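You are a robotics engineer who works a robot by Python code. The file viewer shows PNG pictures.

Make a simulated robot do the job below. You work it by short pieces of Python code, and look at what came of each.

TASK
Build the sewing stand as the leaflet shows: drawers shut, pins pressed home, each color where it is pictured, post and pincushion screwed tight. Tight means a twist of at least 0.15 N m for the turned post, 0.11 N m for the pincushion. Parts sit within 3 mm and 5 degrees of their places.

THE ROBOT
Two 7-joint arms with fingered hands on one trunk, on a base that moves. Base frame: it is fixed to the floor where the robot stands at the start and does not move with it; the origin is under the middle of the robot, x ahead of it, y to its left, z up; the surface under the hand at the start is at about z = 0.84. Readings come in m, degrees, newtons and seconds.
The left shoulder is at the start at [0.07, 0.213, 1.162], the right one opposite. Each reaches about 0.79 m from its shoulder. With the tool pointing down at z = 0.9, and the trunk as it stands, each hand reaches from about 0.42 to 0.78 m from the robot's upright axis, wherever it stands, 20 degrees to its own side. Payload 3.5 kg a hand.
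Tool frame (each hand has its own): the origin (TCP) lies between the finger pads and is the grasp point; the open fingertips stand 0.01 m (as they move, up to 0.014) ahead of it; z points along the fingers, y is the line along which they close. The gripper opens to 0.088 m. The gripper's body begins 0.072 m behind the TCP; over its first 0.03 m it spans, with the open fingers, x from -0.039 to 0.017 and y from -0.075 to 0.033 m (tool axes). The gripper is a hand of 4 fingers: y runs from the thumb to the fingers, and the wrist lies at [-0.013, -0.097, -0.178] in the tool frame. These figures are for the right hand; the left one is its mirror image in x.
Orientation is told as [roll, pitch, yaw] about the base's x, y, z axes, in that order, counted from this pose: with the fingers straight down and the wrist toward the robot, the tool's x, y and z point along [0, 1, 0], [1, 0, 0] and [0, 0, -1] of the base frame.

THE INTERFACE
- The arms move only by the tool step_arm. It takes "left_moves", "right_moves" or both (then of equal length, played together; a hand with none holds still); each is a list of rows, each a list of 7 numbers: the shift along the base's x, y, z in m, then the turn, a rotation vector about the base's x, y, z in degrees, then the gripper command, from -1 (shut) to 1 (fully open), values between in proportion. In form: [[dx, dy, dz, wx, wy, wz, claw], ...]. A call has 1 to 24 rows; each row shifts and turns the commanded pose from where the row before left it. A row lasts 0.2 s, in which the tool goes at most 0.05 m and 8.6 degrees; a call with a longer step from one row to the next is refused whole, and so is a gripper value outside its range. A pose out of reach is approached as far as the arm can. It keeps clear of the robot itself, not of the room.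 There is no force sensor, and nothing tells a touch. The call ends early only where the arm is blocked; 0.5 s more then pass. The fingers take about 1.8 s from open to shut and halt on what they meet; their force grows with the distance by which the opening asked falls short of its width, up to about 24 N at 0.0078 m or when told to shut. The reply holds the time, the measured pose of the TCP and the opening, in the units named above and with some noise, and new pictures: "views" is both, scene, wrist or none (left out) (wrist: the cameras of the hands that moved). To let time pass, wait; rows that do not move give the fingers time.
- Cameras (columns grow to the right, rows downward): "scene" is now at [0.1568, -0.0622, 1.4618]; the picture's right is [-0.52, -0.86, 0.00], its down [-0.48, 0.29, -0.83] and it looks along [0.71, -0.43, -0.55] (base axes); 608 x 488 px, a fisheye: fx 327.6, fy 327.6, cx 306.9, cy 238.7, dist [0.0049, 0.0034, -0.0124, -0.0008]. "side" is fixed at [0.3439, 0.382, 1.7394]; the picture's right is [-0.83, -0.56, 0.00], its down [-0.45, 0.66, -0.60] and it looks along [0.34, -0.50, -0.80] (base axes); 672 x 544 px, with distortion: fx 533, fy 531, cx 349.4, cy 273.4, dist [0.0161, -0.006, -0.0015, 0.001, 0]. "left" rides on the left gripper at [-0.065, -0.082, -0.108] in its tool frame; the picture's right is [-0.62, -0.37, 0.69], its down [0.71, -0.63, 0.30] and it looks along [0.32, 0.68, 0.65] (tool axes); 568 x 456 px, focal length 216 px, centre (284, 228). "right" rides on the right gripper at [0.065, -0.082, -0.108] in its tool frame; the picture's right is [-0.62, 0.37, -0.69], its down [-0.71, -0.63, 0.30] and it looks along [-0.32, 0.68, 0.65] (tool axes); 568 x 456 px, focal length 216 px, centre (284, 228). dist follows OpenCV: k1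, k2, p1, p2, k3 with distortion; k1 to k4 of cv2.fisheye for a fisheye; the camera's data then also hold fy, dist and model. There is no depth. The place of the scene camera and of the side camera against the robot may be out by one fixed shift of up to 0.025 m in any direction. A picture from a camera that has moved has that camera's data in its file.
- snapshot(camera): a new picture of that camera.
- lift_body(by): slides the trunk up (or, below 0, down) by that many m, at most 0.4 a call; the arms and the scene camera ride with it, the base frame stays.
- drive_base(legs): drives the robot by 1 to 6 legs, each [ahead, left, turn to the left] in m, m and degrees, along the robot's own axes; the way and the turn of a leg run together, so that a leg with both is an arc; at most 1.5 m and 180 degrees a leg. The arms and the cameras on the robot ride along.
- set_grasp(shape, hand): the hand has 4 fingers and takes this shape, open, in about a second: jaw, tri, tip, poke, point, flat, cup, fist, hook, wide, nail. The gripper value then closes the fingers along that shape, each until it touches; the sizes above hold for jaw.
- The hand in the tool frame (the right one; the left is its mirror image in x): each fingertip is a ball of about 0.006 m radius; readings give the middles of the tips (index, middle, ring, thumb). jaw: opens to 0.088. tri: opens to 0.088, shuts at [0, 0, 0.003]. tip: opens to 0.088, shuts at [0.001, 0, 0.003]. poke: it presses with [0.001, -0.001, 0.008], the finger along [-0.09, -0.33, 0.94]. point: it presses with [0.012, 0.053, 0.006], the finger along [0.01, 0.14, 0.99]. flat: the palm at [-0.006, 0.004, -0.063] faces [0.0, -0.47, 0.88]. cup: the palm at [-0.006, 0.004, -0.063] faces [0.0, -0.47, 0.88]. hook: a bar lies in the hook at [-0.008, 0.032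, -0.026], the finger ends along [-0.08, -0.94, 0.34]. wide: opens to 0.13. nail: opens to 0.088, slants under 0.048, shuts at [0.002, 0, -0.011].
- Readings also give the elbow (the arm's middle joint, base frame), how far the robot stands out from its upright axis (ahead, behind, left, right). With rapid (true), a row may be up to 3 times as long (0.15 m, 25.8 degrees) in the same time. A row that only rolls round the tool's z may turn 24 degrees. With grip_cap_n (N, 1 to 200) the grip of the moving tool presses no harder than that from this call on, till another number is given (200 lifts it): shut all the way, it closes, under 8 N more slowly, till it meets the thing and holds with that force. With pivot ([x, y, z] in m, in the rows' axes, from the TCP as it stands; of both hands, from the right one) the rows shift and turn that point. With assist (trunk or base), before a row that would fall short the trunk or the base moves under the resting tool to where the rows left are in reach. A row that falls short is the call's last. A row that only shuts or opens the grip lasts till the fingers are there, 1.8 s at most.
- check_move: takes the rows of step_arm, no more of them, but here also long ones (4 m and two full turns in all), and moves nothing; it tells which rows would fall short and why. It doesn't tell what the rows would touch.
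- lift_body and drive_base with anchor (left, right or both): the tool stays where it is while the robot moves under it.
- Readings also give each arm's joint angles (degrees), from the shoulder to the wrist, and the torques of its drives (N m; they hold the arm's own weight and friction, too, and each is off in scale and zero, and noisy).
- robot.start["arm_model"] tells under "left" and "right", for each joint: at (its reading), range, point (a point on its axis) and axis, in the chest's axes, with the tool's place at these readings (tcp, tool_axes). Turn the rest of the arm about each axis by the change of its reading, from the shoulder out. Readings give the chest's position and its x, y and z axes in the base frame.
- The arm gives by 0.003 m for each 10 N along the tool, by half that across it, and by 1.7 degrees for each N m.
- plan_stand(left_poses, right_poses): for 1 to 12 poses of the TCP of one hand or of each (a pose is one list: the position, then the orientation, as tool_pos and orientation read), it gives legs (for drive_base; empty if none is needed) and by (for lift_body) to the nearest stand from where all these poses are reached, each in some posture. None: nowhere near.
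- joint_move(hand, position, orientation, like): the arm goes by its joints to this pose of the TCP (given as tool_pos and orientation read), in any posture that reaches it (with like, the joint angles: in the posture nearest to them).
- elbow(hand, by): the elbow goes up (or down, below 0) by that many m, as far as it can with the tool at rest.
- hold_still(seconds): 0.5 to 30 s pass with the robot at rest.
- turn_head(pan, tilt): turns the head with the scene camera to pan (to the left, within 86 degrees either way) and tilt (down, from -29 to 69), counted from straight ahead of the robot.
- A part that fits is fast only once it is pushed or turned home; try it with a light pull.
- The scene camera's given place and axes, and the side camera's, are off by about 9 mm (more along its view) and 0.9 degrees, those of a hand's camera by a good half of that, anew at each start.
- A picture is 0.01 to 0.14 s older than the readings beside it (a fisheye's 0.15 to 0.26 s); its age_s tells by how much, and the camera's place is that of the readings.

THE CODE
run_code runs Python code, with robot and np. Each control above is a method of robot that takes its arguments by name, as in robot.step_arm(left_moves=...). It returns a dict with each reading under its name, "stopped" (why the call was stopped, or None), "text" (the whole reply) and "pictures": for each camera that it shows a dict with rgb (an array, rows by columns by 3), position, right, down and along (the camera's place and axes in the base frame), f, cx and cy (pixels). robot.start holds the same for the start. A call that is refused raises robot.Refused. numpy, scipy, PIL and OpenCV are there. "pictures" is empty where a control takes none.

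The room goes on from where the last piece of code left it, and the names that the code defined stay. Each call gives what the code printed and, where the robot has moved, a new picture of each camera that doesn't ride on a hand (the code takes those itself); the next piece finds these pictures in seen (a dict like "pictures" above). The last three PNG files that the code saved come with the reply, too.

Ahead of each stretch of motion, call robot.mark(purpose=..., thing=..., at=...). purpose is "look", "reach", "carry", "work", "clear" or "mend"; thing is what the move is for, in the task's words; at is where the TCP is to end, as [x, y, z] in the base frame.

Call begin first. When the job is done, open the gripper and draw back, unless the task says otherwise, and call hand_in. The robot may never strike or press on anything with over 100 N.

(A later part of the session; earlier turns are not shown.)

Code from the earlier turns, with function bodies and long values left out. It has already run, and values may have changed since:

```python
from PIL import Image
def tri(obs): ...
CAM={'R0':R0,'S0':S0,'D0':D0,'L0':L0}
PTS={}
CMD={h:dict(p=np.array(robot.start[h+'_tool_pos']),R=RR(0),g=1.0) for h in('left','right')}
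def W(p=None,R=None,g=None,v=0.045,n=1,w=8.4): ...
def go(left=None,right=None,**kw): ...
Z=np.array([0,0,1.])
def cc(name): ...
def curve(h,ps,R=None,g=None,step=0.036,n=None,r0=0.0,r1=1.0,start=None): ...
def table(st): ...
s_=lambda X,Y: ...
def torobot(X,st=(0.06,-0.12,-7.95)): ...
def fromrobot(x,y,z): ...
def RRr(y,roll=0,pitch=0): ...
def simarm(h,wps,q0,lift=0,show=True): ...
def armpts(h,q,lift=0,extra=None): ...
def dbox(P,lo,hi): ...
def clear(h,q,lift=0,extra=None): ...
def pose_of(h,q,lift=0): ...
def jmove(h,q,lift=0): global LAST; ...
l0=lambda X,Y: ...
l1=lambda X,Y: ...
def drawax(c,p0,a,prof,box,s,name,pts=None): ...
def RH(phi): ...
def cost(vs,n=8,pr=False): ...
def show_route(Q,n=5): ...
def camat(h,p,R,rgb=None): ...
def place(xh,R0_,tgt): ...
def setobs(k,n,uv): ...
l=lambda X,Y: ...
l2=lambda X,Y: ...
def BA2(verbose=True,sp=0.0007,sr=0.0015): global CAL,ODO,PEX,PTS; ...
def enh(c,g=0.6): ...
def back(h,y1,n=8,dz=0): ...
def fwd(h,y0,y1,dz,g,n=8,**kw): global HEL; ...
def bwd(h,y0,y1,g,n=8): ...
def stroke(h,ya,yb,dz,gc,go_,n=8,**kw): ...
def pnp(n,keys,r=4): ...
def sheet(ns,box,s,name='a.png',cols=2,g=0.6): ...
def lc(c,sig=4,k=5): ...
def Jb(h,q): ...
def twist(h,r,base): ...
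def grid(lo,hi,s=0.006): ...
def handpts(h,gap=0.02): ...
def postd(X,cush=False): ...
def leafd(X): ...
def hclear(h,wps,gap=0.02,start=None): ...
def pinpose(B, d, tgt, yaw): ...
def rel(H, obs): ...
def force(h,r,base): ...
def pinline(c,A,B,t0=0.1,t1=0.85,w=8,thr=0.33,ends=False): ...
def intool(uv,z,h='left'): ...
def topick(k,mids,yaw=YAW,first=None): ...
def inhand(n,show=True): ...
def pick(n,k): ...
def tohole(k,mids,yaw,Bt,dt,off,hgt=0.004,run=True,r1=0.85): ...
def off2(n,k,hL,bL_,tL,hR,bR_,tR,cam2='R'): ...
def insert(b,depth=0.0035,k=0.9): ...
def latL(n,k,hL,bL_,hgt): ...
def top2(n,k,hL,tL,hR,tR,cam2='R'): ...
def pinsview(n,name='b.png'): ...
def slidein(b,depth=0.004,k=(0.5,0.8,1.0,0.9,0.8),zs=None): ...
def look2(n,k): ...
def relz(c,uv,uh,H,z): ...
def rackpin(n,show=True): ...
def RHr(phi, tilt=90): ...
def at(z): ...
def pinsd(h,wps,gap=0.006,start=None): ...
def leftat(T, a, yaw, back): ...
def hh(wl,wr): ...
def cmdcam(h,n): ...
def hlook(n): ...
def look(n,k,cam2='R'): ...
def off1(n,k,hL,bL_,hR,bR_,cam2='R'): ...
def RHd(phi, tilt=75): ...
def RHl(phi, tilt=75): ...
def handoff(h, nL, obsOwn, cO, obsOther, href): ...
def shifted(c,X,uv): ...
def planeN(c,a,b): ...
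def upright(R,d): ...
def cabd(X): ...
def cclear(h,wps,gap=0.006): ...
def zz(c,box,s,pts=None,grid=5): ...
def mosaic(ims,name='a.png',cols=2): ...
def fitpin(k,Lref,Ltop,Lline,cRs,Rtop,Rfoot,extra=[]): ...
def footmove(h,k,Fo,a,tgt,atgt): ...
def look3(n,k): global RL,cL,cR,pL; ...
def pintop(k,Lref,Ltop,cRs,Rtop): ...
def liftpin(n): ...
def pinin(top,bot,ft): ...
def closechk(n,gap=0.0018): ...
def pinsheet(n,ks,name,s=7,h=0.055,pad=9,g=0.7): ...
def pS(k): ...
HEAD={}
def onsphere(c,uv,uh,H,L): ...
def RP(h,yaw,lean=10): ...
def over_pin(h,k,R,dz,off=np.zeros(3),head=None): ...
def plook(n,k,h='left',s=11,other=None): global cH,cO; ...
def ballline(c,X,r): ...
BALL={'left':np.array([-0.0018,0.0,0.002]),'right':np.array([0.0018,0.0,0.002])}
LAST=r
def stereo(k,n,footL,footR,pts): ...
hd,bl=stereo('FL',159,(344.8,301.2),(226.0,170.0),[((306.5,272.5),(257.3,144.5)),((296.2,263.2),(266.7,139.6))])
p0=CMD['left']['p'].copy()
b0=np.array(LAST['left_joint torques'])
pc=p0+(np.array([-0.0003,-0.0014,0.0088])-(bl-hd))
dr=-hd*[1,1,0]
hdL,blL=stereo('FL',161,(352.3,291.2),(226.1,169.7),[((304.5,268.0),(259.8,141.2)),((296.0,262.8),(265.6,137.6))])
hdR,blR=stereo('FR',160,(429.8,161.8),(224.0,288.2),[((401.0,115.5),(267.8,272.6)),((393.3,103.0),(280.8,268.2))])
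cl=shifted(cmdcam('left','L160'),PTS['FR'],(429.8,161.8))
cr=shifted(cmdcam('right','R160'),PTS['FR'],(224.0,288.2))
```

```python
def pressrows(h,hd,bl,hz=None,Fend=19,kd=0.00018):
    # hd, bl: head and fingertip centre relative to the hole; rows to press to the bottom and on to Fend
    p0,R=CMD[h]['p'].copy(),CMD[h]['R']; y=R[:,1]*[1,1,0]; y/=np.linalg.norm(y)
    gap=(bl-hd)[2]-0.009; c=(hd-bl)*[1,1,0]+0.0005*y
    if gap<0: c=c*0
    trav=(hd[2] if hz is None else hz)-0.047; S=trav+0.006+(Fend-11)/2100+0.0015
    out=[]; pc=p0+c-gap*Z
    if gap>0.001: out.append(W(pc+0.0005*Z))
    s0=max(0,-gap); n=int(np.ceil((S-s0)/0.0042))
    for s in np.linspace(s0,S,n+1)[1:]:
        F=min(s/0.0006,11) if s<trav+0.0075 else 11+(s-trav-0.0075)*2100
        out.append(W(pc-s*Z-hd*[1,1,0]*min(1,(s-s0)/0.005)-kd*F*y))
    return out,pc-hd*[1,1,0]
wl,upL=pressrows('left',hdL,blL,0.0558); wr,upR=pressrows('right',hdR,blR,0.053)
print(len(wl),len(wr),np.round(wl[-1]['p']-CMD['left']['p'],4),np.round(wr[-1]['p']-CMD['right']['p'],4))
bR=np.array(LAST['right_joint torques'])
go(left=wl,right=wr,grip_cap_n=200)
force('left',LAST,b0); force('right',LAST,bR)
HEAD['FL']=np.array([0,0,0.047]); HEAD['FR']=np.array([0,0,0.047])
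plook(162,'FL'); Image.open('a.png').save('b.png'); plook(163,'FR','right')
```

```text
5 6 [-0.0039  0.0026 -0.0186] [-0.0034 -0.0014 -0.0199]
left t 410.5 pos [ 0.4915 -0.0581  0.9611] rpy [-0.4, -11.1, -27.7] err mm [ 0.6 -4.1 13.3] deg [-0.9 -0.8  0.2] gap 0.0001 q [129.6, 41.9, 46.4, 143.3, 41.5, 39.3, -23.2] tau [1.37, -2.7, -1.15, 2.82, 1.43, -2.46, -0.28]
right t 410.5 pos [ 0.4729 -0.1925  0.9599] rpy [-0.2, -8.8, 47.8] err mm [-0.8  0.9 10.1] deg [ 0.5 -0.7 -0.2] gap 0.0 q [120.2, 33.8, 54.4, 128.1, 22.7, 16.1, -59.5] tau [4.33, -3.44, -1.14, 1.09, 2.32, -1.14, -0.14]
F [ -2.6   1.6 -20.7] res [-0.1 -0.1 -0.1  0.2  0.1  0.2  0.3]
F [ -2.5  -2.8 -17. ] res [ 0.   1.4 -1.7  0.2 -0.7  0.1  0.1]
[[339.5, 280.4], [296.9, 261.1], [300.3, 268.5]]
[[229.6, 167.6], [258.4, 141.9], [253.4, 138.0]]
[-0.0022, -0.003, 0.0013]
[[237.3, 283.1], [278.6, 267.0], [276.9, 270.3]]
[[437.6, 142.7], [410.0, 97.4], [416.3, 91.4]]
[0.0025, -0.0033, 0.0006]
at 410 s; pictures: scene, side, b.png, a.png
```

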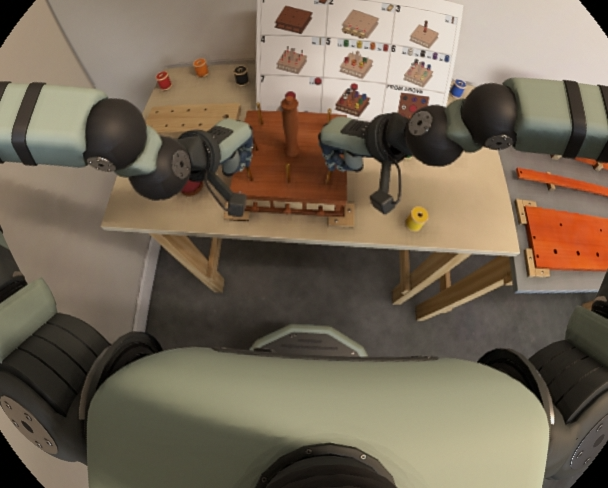

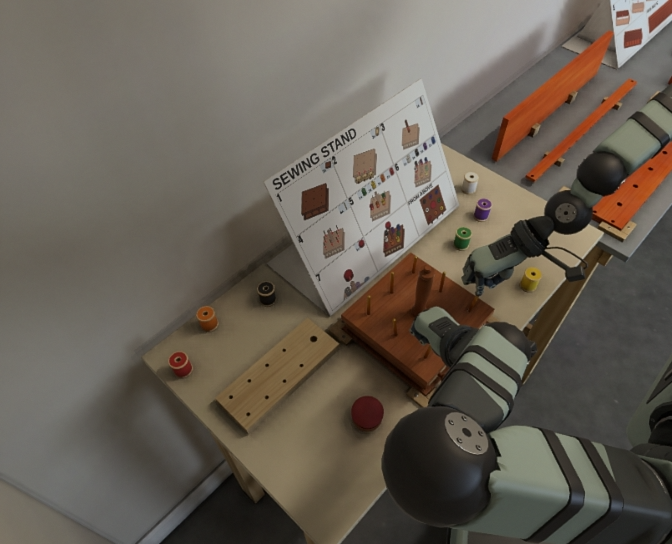

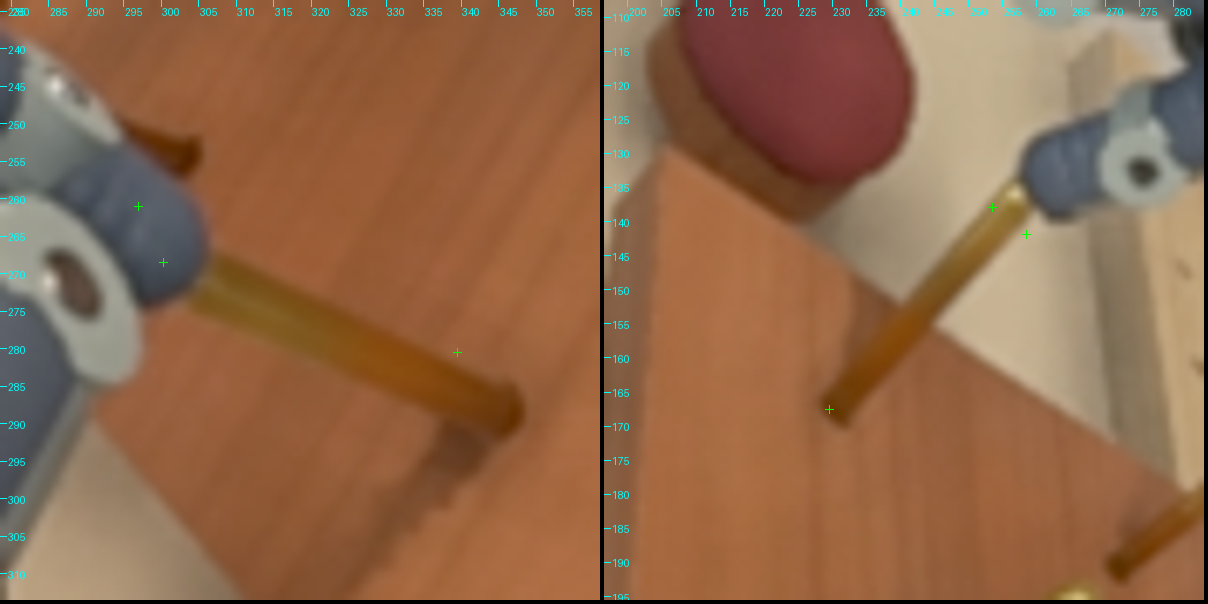

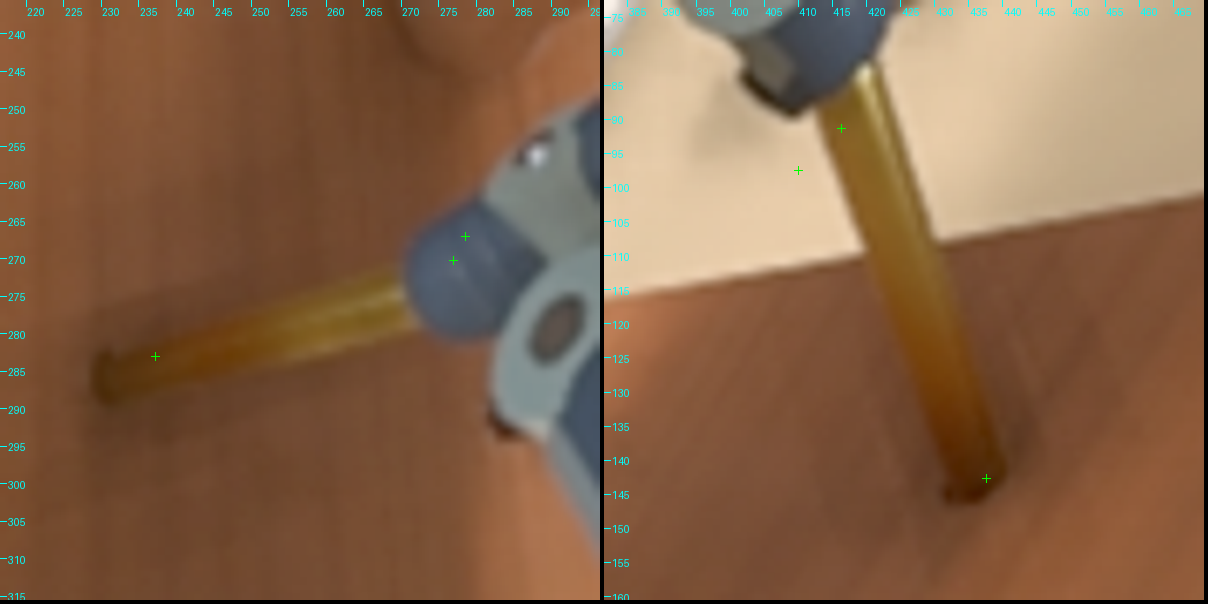

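```python
def stereo(k,n,footL,footR,pts,m=True):
    f=(lambda h,a: cc(a)) if m else cmdcam
    cl=shifted(f('left','L%d'%n),PTS[k],footL); cr=shifted(f('right','R%d'%n),PTS[k],footR); out=[]
    for a,b in pts:
        X,e=tri([(cl,a),(cr,b)]); out.append(X-PTS[k]); print(k,np.round((X-PTS[k])*1000,1),e)
    return out
hdL,blL=stereo('FL',162,(345.0,288.3),(230.7,167.8),[((305.0,270.3),(257.2,136.5)),((298.0,266.0),(263.0,133.8))])
hdR,blR=stereo('FR',163,(436.0,143.2),(231.3,286.0),[((416.8,86.0),(271.5,274.6)),((413.0,77.5),(278.8,272.3))])
```

```text
FL [-6.8 -0.2 51.1] [array([0.2, 0.1]), array([ 0.2, -0. ])]
FL [-5.4 -0.7 57. ] [array([-0.3, -0.2]), array([-0.2, -0. ])]
FR [-5.  -4.1 50.2] [array([-0.1, -0. ]), array([-0.1,  0. ])]
FR [-5.1 -4.4 56.7] [array([-0.5, -0.2]), array([-0.4,  0.1])]
at 410 s; pictures: none, as the robot has not moved
```

```python
pl,pr=CMD['left']['p'].copy(),CMD['right']['p'].copy()
dl=-0.62*hdL*[1,1,0]; dr=-0.62*hdR*[1,1,0]
go(left=[W(pl+0.5*dl+0.002*Z),W(pl+dl+0.001*Z),W(pl+dl)],right=[W(pr+0.5*dr+0.001*Z),W(pr+dr),W(pr+dr-0.0015*Z)],grip_cap_n=200)
force('left',LAST,b0); force('right',LAST,bR)
plook(164,'FL'); Image.open('a.png').save('b.png'); plook(165,'FR','right')
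```

```text
left t 411.6 pos [ 0.4963 -0.0543  0.9544] rpy [-0.3, -10.7, -27.7] err mm [ 1.1 -0.4  6.6] deg [-0.6 -0.5  0.2] gap 0.0001 q [128.8, 42.5, 46.0, 142.5, 40.7, 39.1, -25.1] tau [4.3, -3.21, 1.4, 1.71, 0.71, -1.16, -0.15]
right t 411.6 pos [ 0.4758 -0.1885  0.9559] rpy [-0.2, -8.6, 47.9] err mm [-1.   2.4  7.6] deg [ 0.3 -0.5 -0.1] gap 0.0 q [119.6, 32.9, 54.4, 127.5, 22.5, 16.4, -59.5] tau [5.16, -2.2, 0.24, -0.1, 1.45, -0.59, -0.18]
F [ -1.    0.3 -12.8] res [ 0.2  1.8  0.2 -0.9 -0.3 -0.7 -0.3]
F [  0.2  -1.3 -14.4] res [ 1.1 -0.5 -1.4 -0.   0.   0.3  1.7]
[[342.5, 279.8], [298.9, 259.6], [298.6, 265.3]]
[[230.1, 167.6], [259.7, 141.3], [257.8, 139.2]]
[-0.0032, -0.0045, 0.0011]
[[236.7, 286.4], [279.2, 270.4], [278.2, 270.7]]
[[439.7, 133.8], [412.1, 85.3], [413.0, 86.0]]
[0.0009, 0.0025, 0.0031]
at 412 s; pictures: scene, side, b.png, a.png
```

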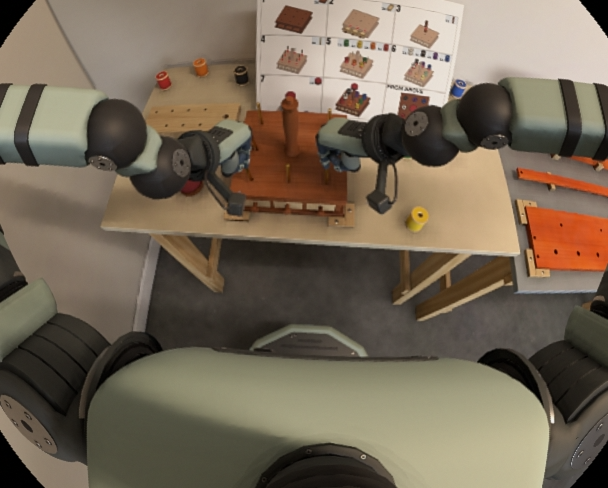

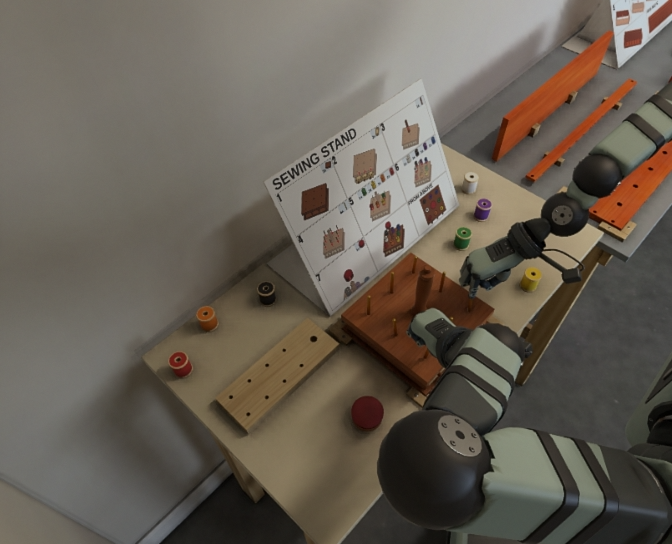

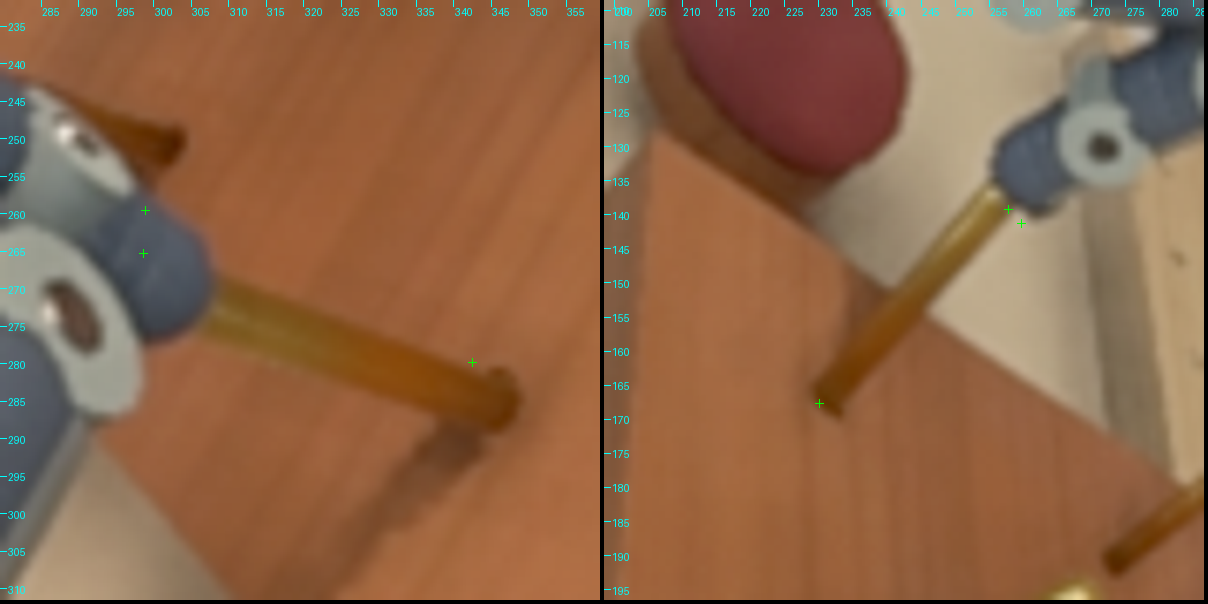

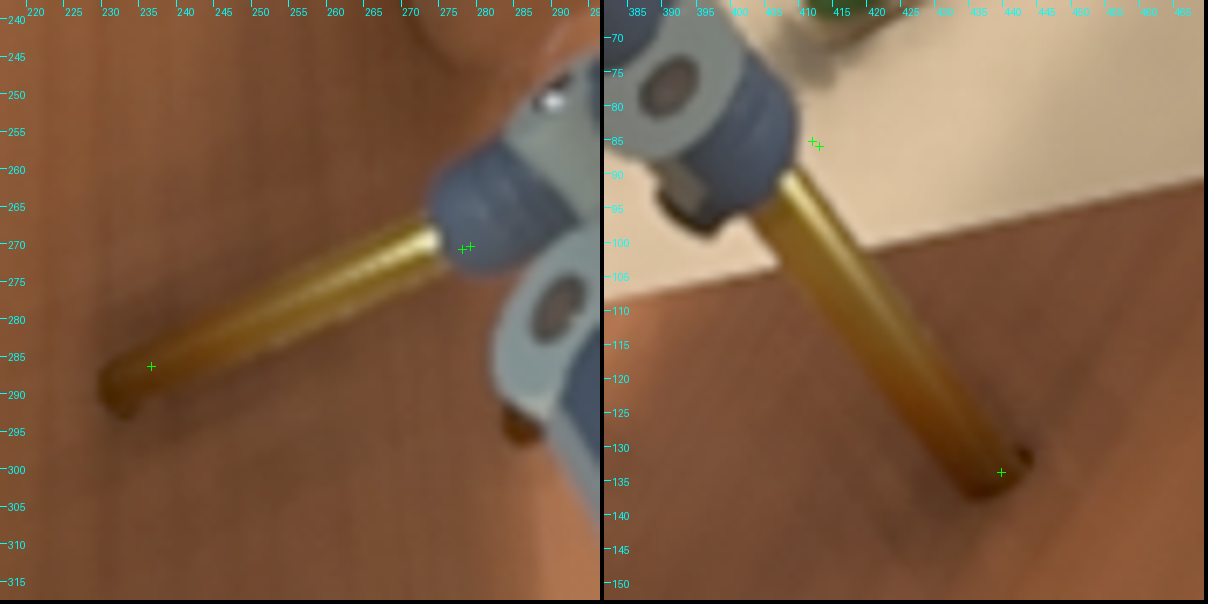

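```python
hdL,blL=stereo('FL',164,(345.3,284.8),(231.2,167.0),[((306.3,271.8),(256.3,137.0)),((299.5,268.3),(260.8,133.8))])
hdR,blR=stereo('FR',165,(439.0,133.6),(232.7,289.8),[((406.0,92.0),(274.5,269.6)),((400.5,84.5),(282.0,265.8))])
```

```text
FL [-4.6  2.8 45.8] [array([-0.3, -0.2]), array([-0.2,  0. ])]
FL [-3.9  2.6 51.5] [array([-0.2, -0.1]), array([-0.2,  0. ])]
FR [ 2.3  3.3 46. ] [array([0.4, 0.1]), array([ 0.4, -0. ])]
FR [ 2.4  3.9 53. ] [array([0.2, 0.1]), array([ 0.2, -0. ])]
at 412 s; pictures: none, as the robot has not moved
```

```python
pl,pr=CMD['left']['p'].copy(),CMD['right']['p'].copy()
dl=-0.45*hdL*[1,1,0]; dr=-0.45*hdR*[1,1,0]
go(left=[W(pl+dl),W(pl+dl+0.003*Z),W(pl+dl*0.7+0.008*Z),W(pl+dl*0.7+0.026*Z)],right=[W(pr+dr),W(pr+dr+0.003*Z),W(pr+dr+0.008*Z),W(pr+dr+0.027*Z)],grip_cap_n=200,quiet=True)
a=HEAD['ML']/np.linalg.norm(HEAD['ML']); RpL=RP('left',-35,10)
phL=PTS['ML']+HEAD['ML']+0.009*a+0.005*Z-RpL@BALL['left']+np.array([0,0.001,-0.001])
RpR=RP('right',45,10); phR=over_pin('right','MR',RpR,0.005,np.array([0,0,0.001]))
wl=curve('left',[(CMD['left']['p']+phL)/2+[0,0.003,0.006],phL+0.004*Z],RpL,step=0.03)+[W(phL)]
wr=curve('right',[(CMD['right']['p']+phR)/2+[0,-0.003,0.006],phR+0.004*Z],RpR,step=0.03)+[W(phR)]
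hclear('left',wl,0.0); hclear('right',wr,0.0); hh(wl,wr)
robot.mark(purpose='reach',thing='pin',at=[float(v) for v in phL-0.005*Z])
go(left=wl,right=wr,grip_cap_n=200)
plook(166,'ML'); Image.open('a.png').save('b.png'); plook(167,'MR','right')
Image.fromarray(np.hstack([CAM['L166']['rgb'],CAM['R166']['rgb']])).save('c.png')
```

```text
post [31 31 37 37] leaflet min 162
post [32 16 14 14] leaflet min 157
hands [75 76 72 72]
left t 415.4 pos [ 0.5656 -0.0582  0.9713] rpy [0.0, -10.2, -34.9] err mm [ 0.5 -0.2  0.6] deg [-0.1 -0.2  0.1] gap 0.0001 q [126.7, 47.2, 47.9, 126.9, 31.7, 22.8, -47.4] tau [9.65, -2.57, 6.77, -0.51, -0.85, 0.24, -0.05]
right t 415.4 pos [ 0.5413 -0.2     0.9701] rpy [0.1, -10.0, 45.2] err mm [-2.6  1.4 -1.6] deg [0.1 0.1 0.2] gap 0.0 q [118.0, 32.1, 55.6, 115.0, 21.8, 8.5, -62.2] tau [11.71, -0.95, 5.57, -1.97, -1.11, 0.11, 0.05]
[[364.0, 281.2], [311.2, 267.1], [295.8, 263.8]]
[[215.8, 170.6], [250.3, 135.3], [259.2, 125.4]]
[-0.0022, 0.0014, 0.0028]
[[219.4, 292.8], [267.0, 274.9], [282.7, 268.5]]
[[433.0, 139.7], [400.6, 91.3], [390.3, 74.8]]
[0.0018, 0.0003, 0.0021]
at 415 s; pictures: scene, side, b.png, a.png, c.png
```

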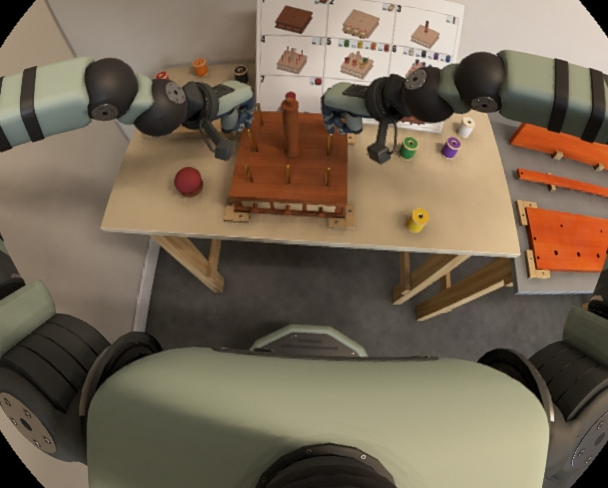

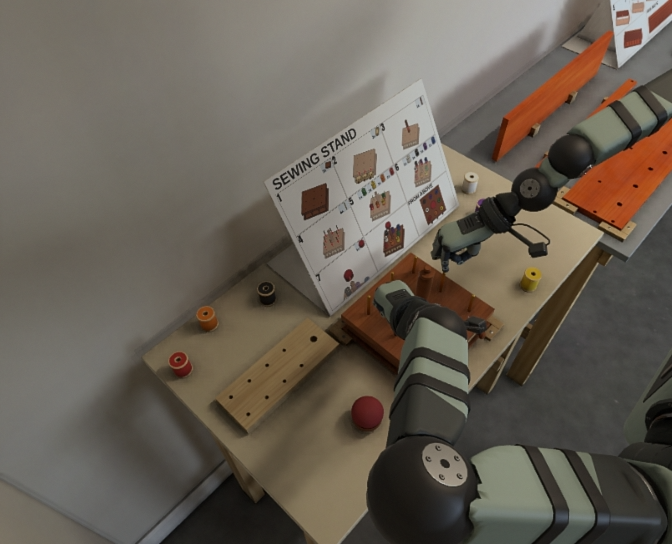

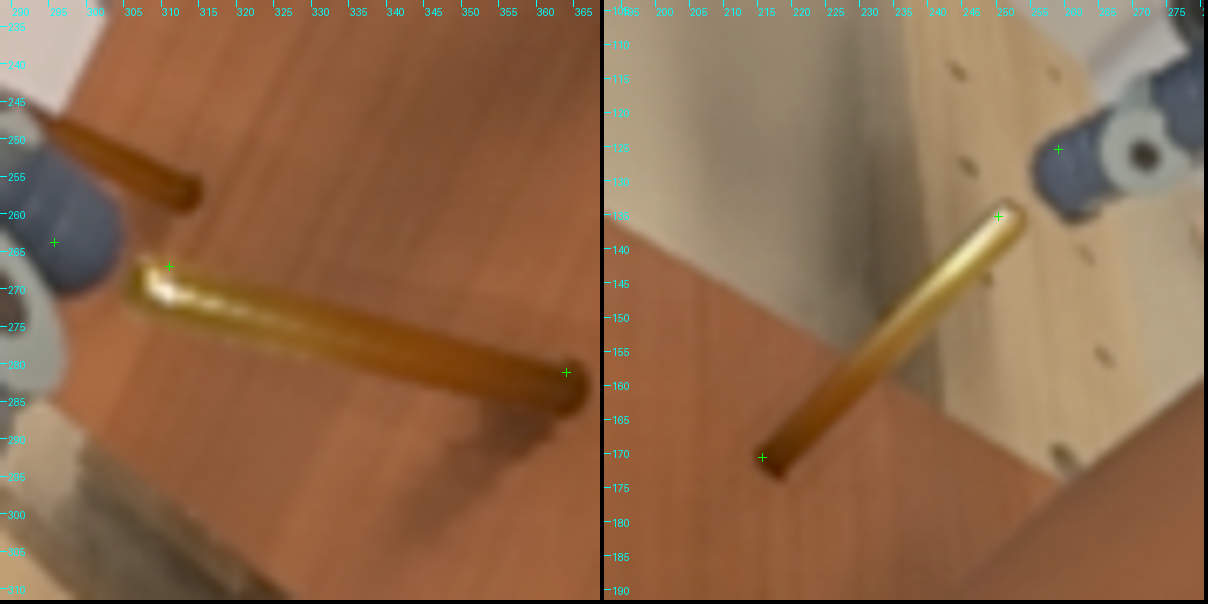

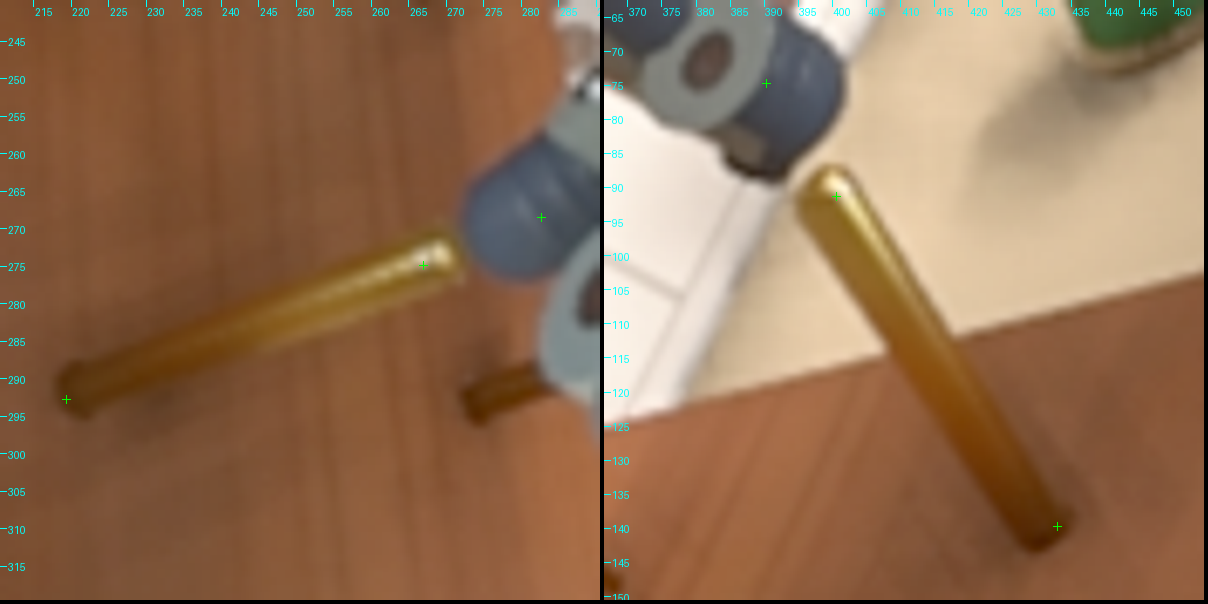

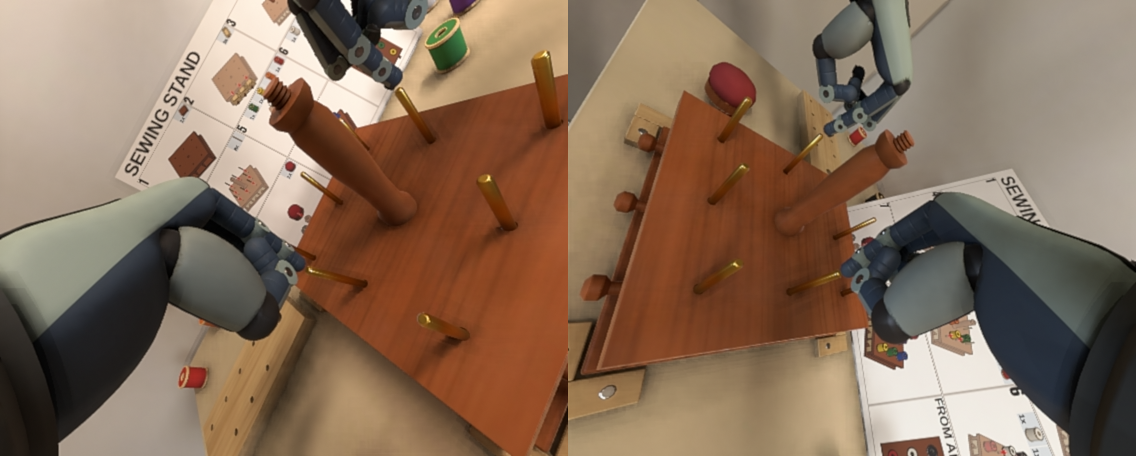

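```python
hdL,blL=stereo('ML',166,(363.7,283.2),(217.0,171.2),[((309.3,269.6),(251.7,135.8)),((296.2,262.6),(260.5,129.8))]); print(np.round((blL-hdL)*1000,1))
hdR,blR=stereo('MR',167,(431.0,140.0),(221.0,291.4),[((399.3,91.0),(268.0,273.6)),((392.8,76.5),(281.0,268.6))]); print(np.round((blR-hdR)*1000,1))
pinsheet('L166',['FL','FM','FR'],'a.png',6,h=0.047); pinsheet('R166',['FL','FM','FR'],'b.png',6,h=0.047)
```

```text
ML [ 4.2  7.6 55.6] [array([0.3, 0.2]), array([ 0.2, -0. ])]
ML [ 5.7  6.9 66.8] [array([0.6, 0.3]), array([ 0.4, -0.1])]
[ 1.5 -0.7 11.2]
MR [ 1.3 -1.1 54.5] [array([0.4, 0.2]), array([ 0.4, -0.1])]
MR [ 0.4 -1.4 66.9] [array([-0.2, -0.1]), array([-0.2,  0. ])]
[-0.9 -0.3 12.5]
at 415 s; pictures: a.png, b.png
```

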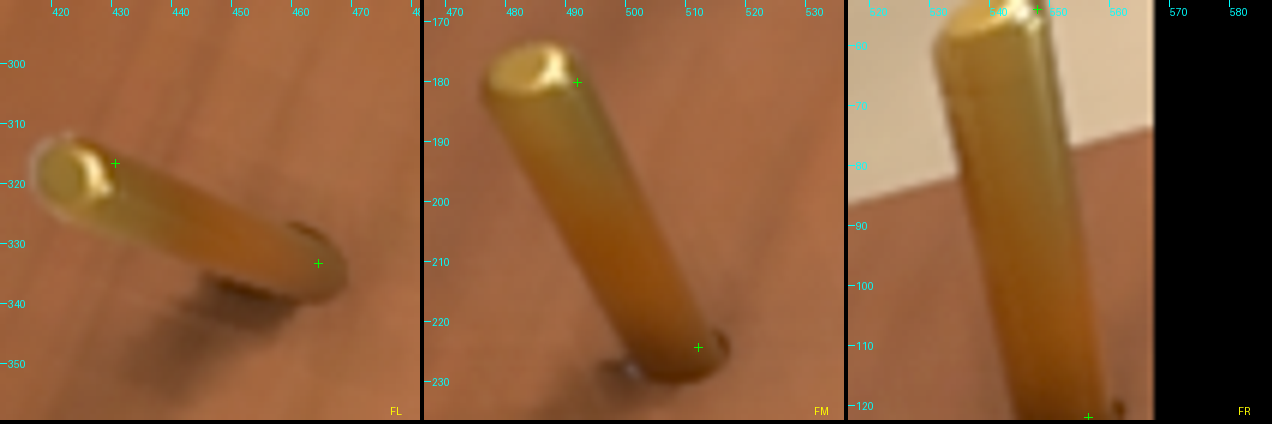

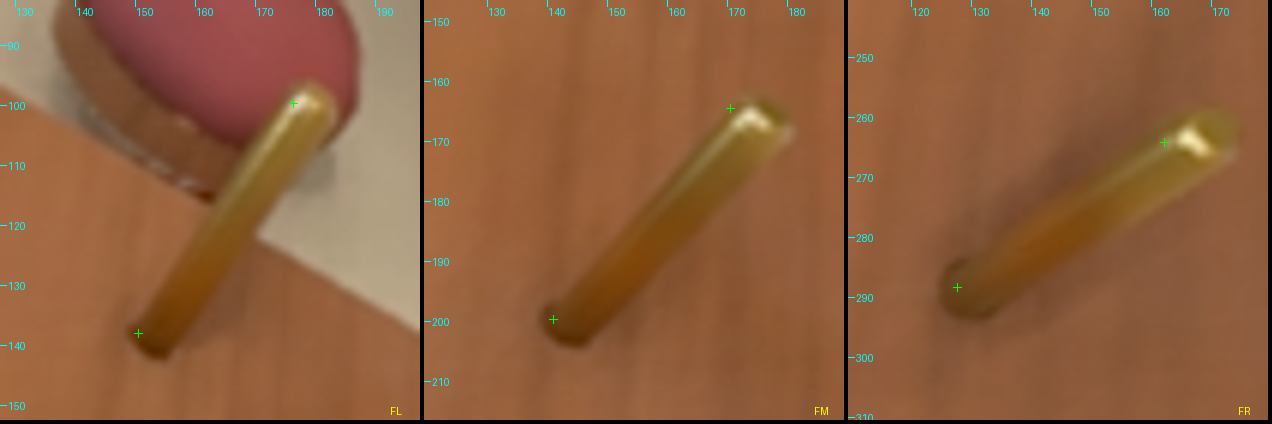

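```python
stereo('FL',166,(461.8,333.3),(152.4,138.2),[((422.0,318.6),(179.6,99.0))])
stereo('FM',166,(508.5,224.6),(143.2,200.3),[((483.7,177.8),(176.0,165.2))])
stereo('FR',166,(554.0,122.5),(129.8,288.6),[((540.8,53.5),(170.6,262.2))])
p0=CMD['left']['p'].copy(); b0=np.array(LAST['left_joint torques']); bR=np.array(LAST['right_joint torques'])
pc=p0+(np.array([0.0009,0.0008,0.0088])-(blL-hdL)); dr=-hdL*[1,1,0]
wl=[W(pc),W(pc-0.0018*Z+0.1*dr),W(pc-0.0016*Z+0.4*dr),W(pc-0.0016*Z+0.7*dr),W(pc-0.0025*Z+dr)]
p0=CMD['right']['p'].copy(); y=CMD['right']['R'][:,1]*[1,1,0]
pcR=p0+(hdR-blR)*[1,1,0]+0.0003*y-((blR-hdR)[2]-0.009)*Z; drR=-hdR*[1,1,0]
wr=[W(pcR+0.001*Z),W(pcR-0.002*Z),W(pcR-0.005*Z+0.7*drR),W(pcR-0.009*Z+drR),W(pcR-0.013*Z+drR)]
robot.mark(purpose='work',thing='pin',at=[float(v) for v in pc+dr-0.01*Z])
go(left=wl,right=wr,grip_cap_n=200)
force('left',LAST,b0); force('right',LAST,bR); HEAD['ML']=np.array([0,0,0.056]); HEAD['MR']=np.array([0,0,0.047])
plook(168,'ML'); Image.open('a.png').save('b.png'); plook(169,'MR','right')
```

```text
FL [ 1.5  1.7 47.4] [array([0.8, 0.5]), array([0.5, 0.2])]
FM [ 1.3 -0.6 48.5] [array([0., 0.]), array([ 0., -0.])]
FR [ 1.7  0.5 49.1] [array([-1.5,  0.2]), array([-1.1, -0. ])]
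left t 416.8 pos [ 0.5597 -0.0646  0.9657] rpy [0.0, -10.2, -34.9] err mm [-0.6 -0.5 -0. ] deg [-0.1 -0.2  0.1] gap 0.0001 q [125.8, 45.7, 48.0, 127.4, 31.4, 24.6, -46.1] tau [9.85, -1.78, 6.37, 0.13, -0.61, 0.24, -0.04]
right t 416.8 pos [ 0.5445 -0.1991  0.9598] rpy [-0.1, -10.6, 45.2] err mm [0.8 0.6 4.6] deg [ 0.4 -0.5  0.2] gap 0.0 q [116.3, 31.4, 55.0, 114.3, 20.0, 10.1, -63.4] tau [8.11, -1.64, 2.17, -0.41, 0.7, -0.57, -0.07]
F [-1.7  1.9  1.6] res [ 0.2 -0.9  0.7 -0.9  0.1 -0.7 -0.9]
F [-2.3 -2.  -7.7] res [-0.   0.6 -0.6 -0.1 -0.2  0.1  0.8]
[[352.5, 285.0], [304.3, 262.8], [295.0, 263.8]]
[[218.0, 170.2], [253.9, 137.2], [258.3, 129.1]]
[-0.0022, -0.0025, 0.0024]
[[228.8, 290.4], [270.7, 273.2], [278.6, 269.3]]
[[421.1, 144.1], [394.2, 104.2], [387.4, 99.9]]
[0.0022, 0.0033, 0.003]
at 417 s; pictures: scene, side, b.png, a.png
```

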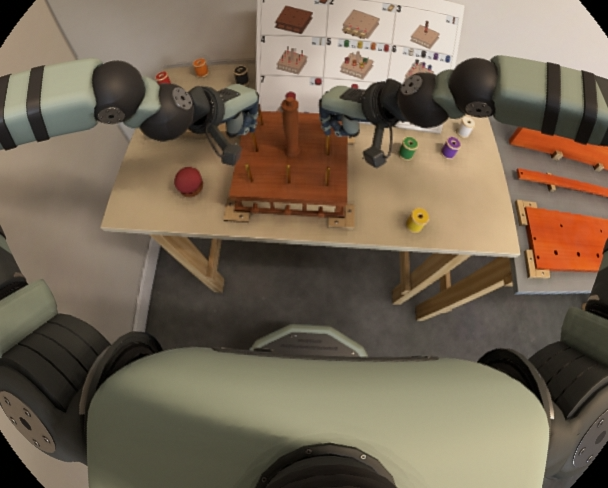

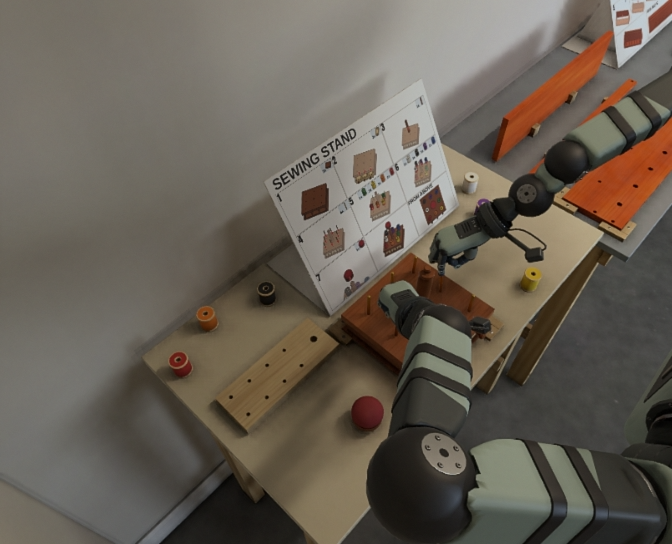

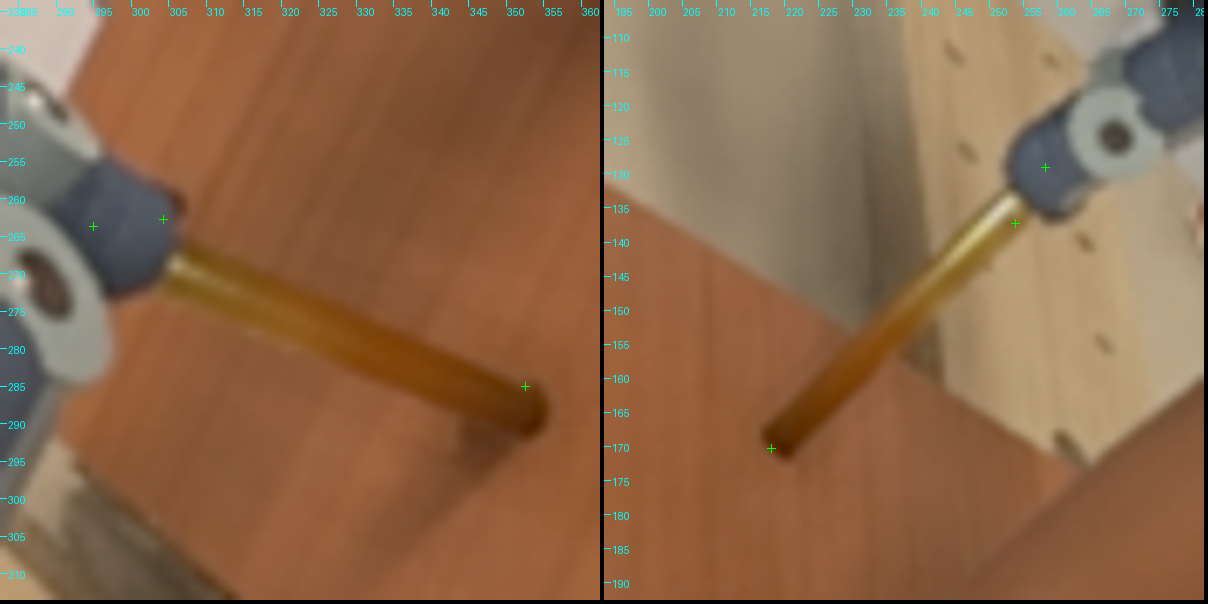

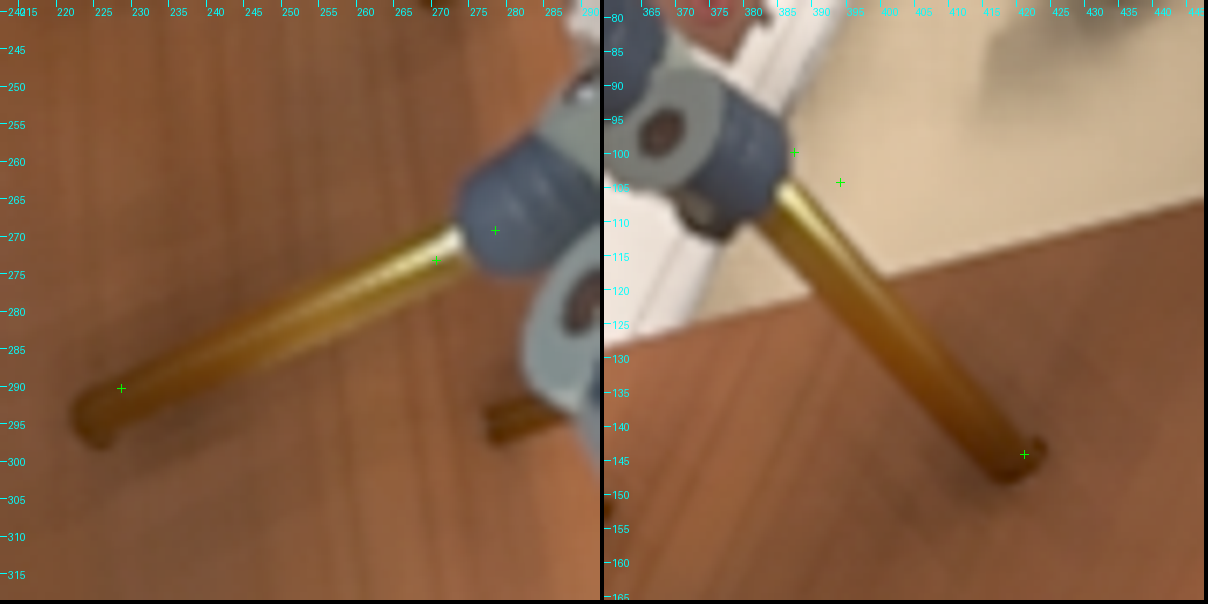

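```python
hdL,blL=stereo('ML',168,(352.3,288.2),(219.2,169.3),[((305.5,268.8),(253.3,135.2)),((297.5,264.6),(258.8,130.2))])
hdR,blR=stereo('MR',169,(420.0,145.0),(225.0,294.8),[((384.0,107.0),(273.6,271.4)),((378.3,101.5),(282.0,267.0))])
```

```text
ML [-1.4  1.2 55.1] [array([-0.4, -0.2]), array([-0.3,  0. ])]
ML [-1.5  0.9 62.7] [array([-0.2, -0.1]), array([-0.2, -0. ])]
MR [ 3.9  3.1 50.9] [array([0.1, 0. ]), array([0.1, 0. ])]
MR [ 4.5  3.9 57.9] [array([-0.4, -0.2]), array([-0.5,  0.1])]
at 417 s; pictures: none, as the robot has not moved
```

```python
pl,pr=CMD['left']['p'].copy(),CMD['right']['p'].copy()
dl=-0.35*hdL*[1,1,0]; dr=-0.55*hdR*[1,1,0]
go(left=[W(pl+dl-0.003*Z),W(pl+dl-0.0065*Z),W(pl+dl-0.010*Z),W(pl+dl-0.0135*Z)],right=[W(pr+0.7*dr),W(pr+dr-0.002*Z),W(pr+dr-0.004*Z),W(pr+dr-0.006*Z)],grip_cap_n=200)
force('left',LAST,b0); force('right',LAST,bR); HEAD['ML']=np.array([0,0,0.047])
plook(170,'ML'); Image.open('a.png').save('b.png'); plook(171,'MR','right')
```

```text
left t 418.2 pos [ 0.5606 -0.0655  0.9598] rpy [-0.2, -10.4, -34.7] err mm [-0.2 -1.   7.6] deg [-0.4 -0.2  0.3] gap 0.0001 q [124.3, 45.7, 47.5, 126.6, 29.7, 25.1, -47.5] tau [6.15, -2.3, 3.08, 0.51, 0.59, -0.64, -0.15]
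right t 418.2 pos [ 0.5415 -0.1996  0.9571] rpy [-0.3, -10.9, 45.2] err mm [-0.   1.8  7.9] deg [ 0.4 -0.8  0.1] gap 0.0 q [115.9, 31.9, 54.6, 114.6, 19.3, 10.6, -64.0] tau [4.95, -2.38, -0.36, 0.69, 2.05, -1.1, -0.08]
F [-1.6  1.7 -8. ] res [-0.4 -0.9  0.7  0.8  0.3  0.6 -0.2]
F [ -3.8  -2.5 -14.4] res [ 0.1  0.8 -1.3  0.3 -0.7 -0.1 -0.3]
[[345.2, 282.5], [303.0, 263.1], [298.4, 265.6]]
[[220.3, 167.8], [249.8, 140.5], [251.3, 136.3]]
[-0.0022, -0.0025, 0.0024]
[[234.6, 287.0], [277.6, 269.2], [277.7, 270.6]]
[[421.1, 142.0], [393.7, 100.4], [394.6, 98.8]]
[0.0038, -0.0052, 0.001]
at 418 s; pictures: scene, side, b.png, a.png
```

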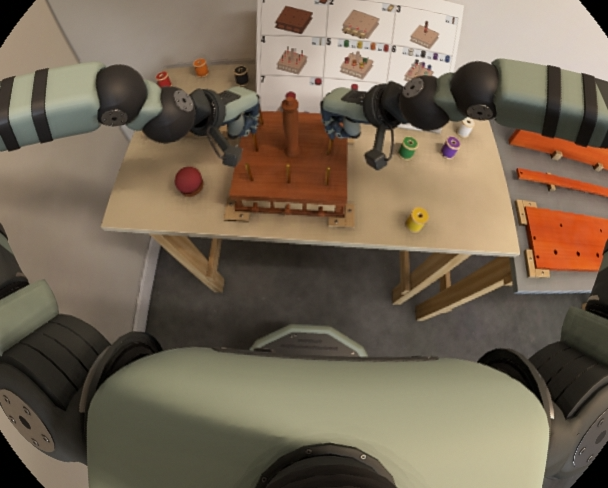

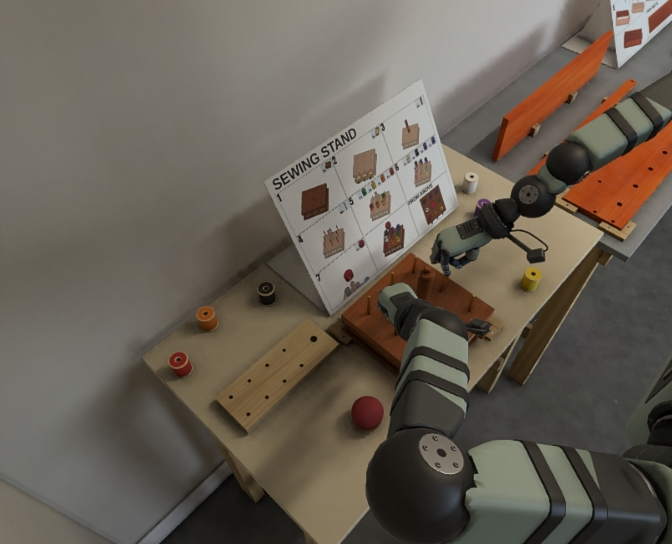

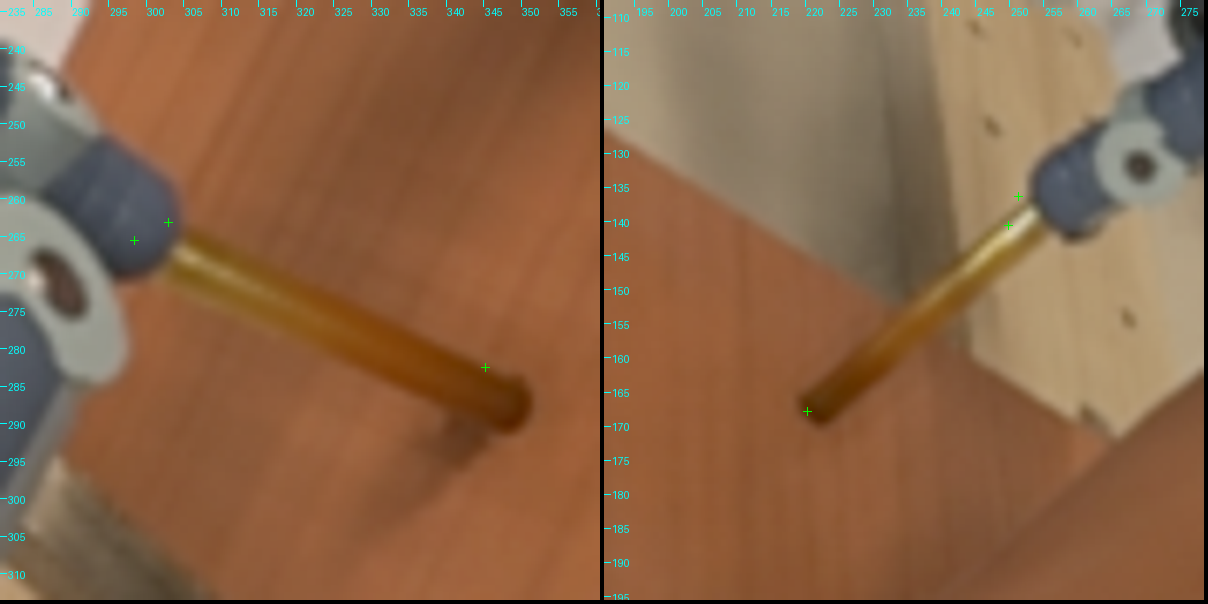

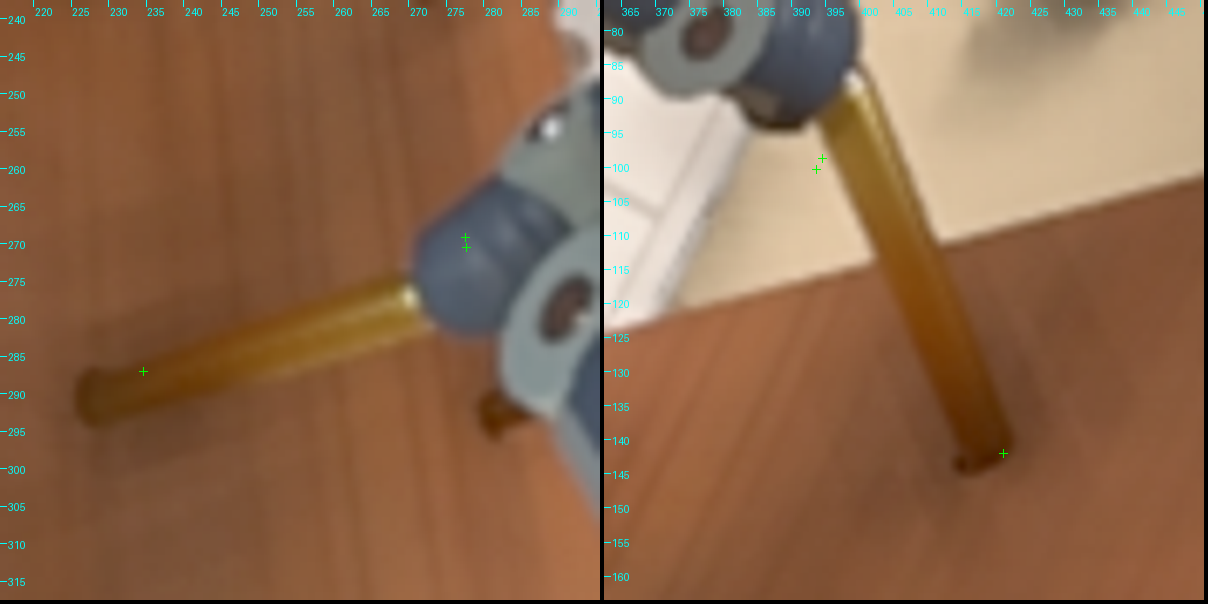

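```python
hdL,blL=stereo('ML',170,(348.0,287.3),(221.4,167.4),[((303.8,267.2),(254.0,139.0)),((296.0,262.5),(259.3,135.6))])
hdR,blR=stereo('MR',171,(418.3,141.5),(228.4,290.5),[((397.0,89.5),(271.0,277.8)),((391.0,82.5),(279.2,273.6))])
```

```text
ML [ 1.2  0.1 49.5] [array([-0.5, -0.3]), array([-0.4,  0. ])]
ML [ 2.  -0.6 56.1] [array([-0.1, -0.1]), array([-0.1,  0. ])]
MR [-4.4 -4.  49.8] [array([-0.1, -0. ]), array([-0.1,  0. ])]
MR [-3.9 -3.4 56.9] [array([0., 0.]), array([ 0., -0.])]
at 418 s; pictures: none, as the robot has not moved
```

```python
pl,pr=CMD['left']['p'].copy(),CMD['right']['p'].copy()
dl=-0.4*hdL*[1,1,0]; dr=np.array([0.0014,0.0012,0])
go(left=[W(pl+dl-0.002*Z),W(pl+dl-0.004*Z),W(pl+dl-0.006*Z),W(pl+dl-0.007*Z)],right=[W(pr+dr+0.0045*Z),W(pr+dr+0.0045*Z),W(pr+dr+0.001*Z),W(pr+dr-0.0025*Z)],grip_cap_n=200)
force('left',LAST,b0); force('right',LAST,bR)
plook(172,'ML'); Image.open('a.png').save('b.png'); plook(173,'MR','right')
```

```text
left t 419.8 pos [ 0.5603 -0.0672  0.9542] rpy [-0.2, -10.6, -34.7] err mm [-0.  -2.7  9. ] deg [-0.5 -0.4  0.3] gap 0.0001 q [123.4, 45.5, 47.2, 126.4, 28.7, 26.1, -48.2] tau [4.79, -2.76, 1.92, 0.84, 0.99, -0.77, -0.24]
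right t 419.8 pos [ 0.5423 -0.1996  0.9551] rpy [-0.2, -10.9, 45.2] err mm [-0.6  0.6  8.4] deg [ 0.5 -0.8  0.2] gap 0.0 q [115.5, 31.5, 54.3, 114.2, 19.0, 10.7, -64.2] tau [5.54, -2.76, -0.12, 0.17, 1.91, -0.7, -0.13]
F [ -0.9   1.4 -11.5] res [-0.4 -0.3  0.8  0.1  0.6  0.3  1.2]
F [ -1.5  -1.9 -14.8] res [-0.5  1.8 -1.4 -0.5 -0.9 -0.4  0.4]
[[339.5, 280.9], [295.3, 260.9], [298.7, 266.8]]
[[222.7, 165.8], [252.8, 138.1], [248.9, 138.3]]
[-0.0012, 0.0041, 0.0033]
[[235.4, 287.3], [279.2, 269.3], [277.5, 269.9]]
[[416.7, 140.6], [387.9, 97.9], [388.1, 101.2]]
[0.0021, -0.0027, 0.0018]
at 420 s; pictures: scene, side, b.png, a.png
```

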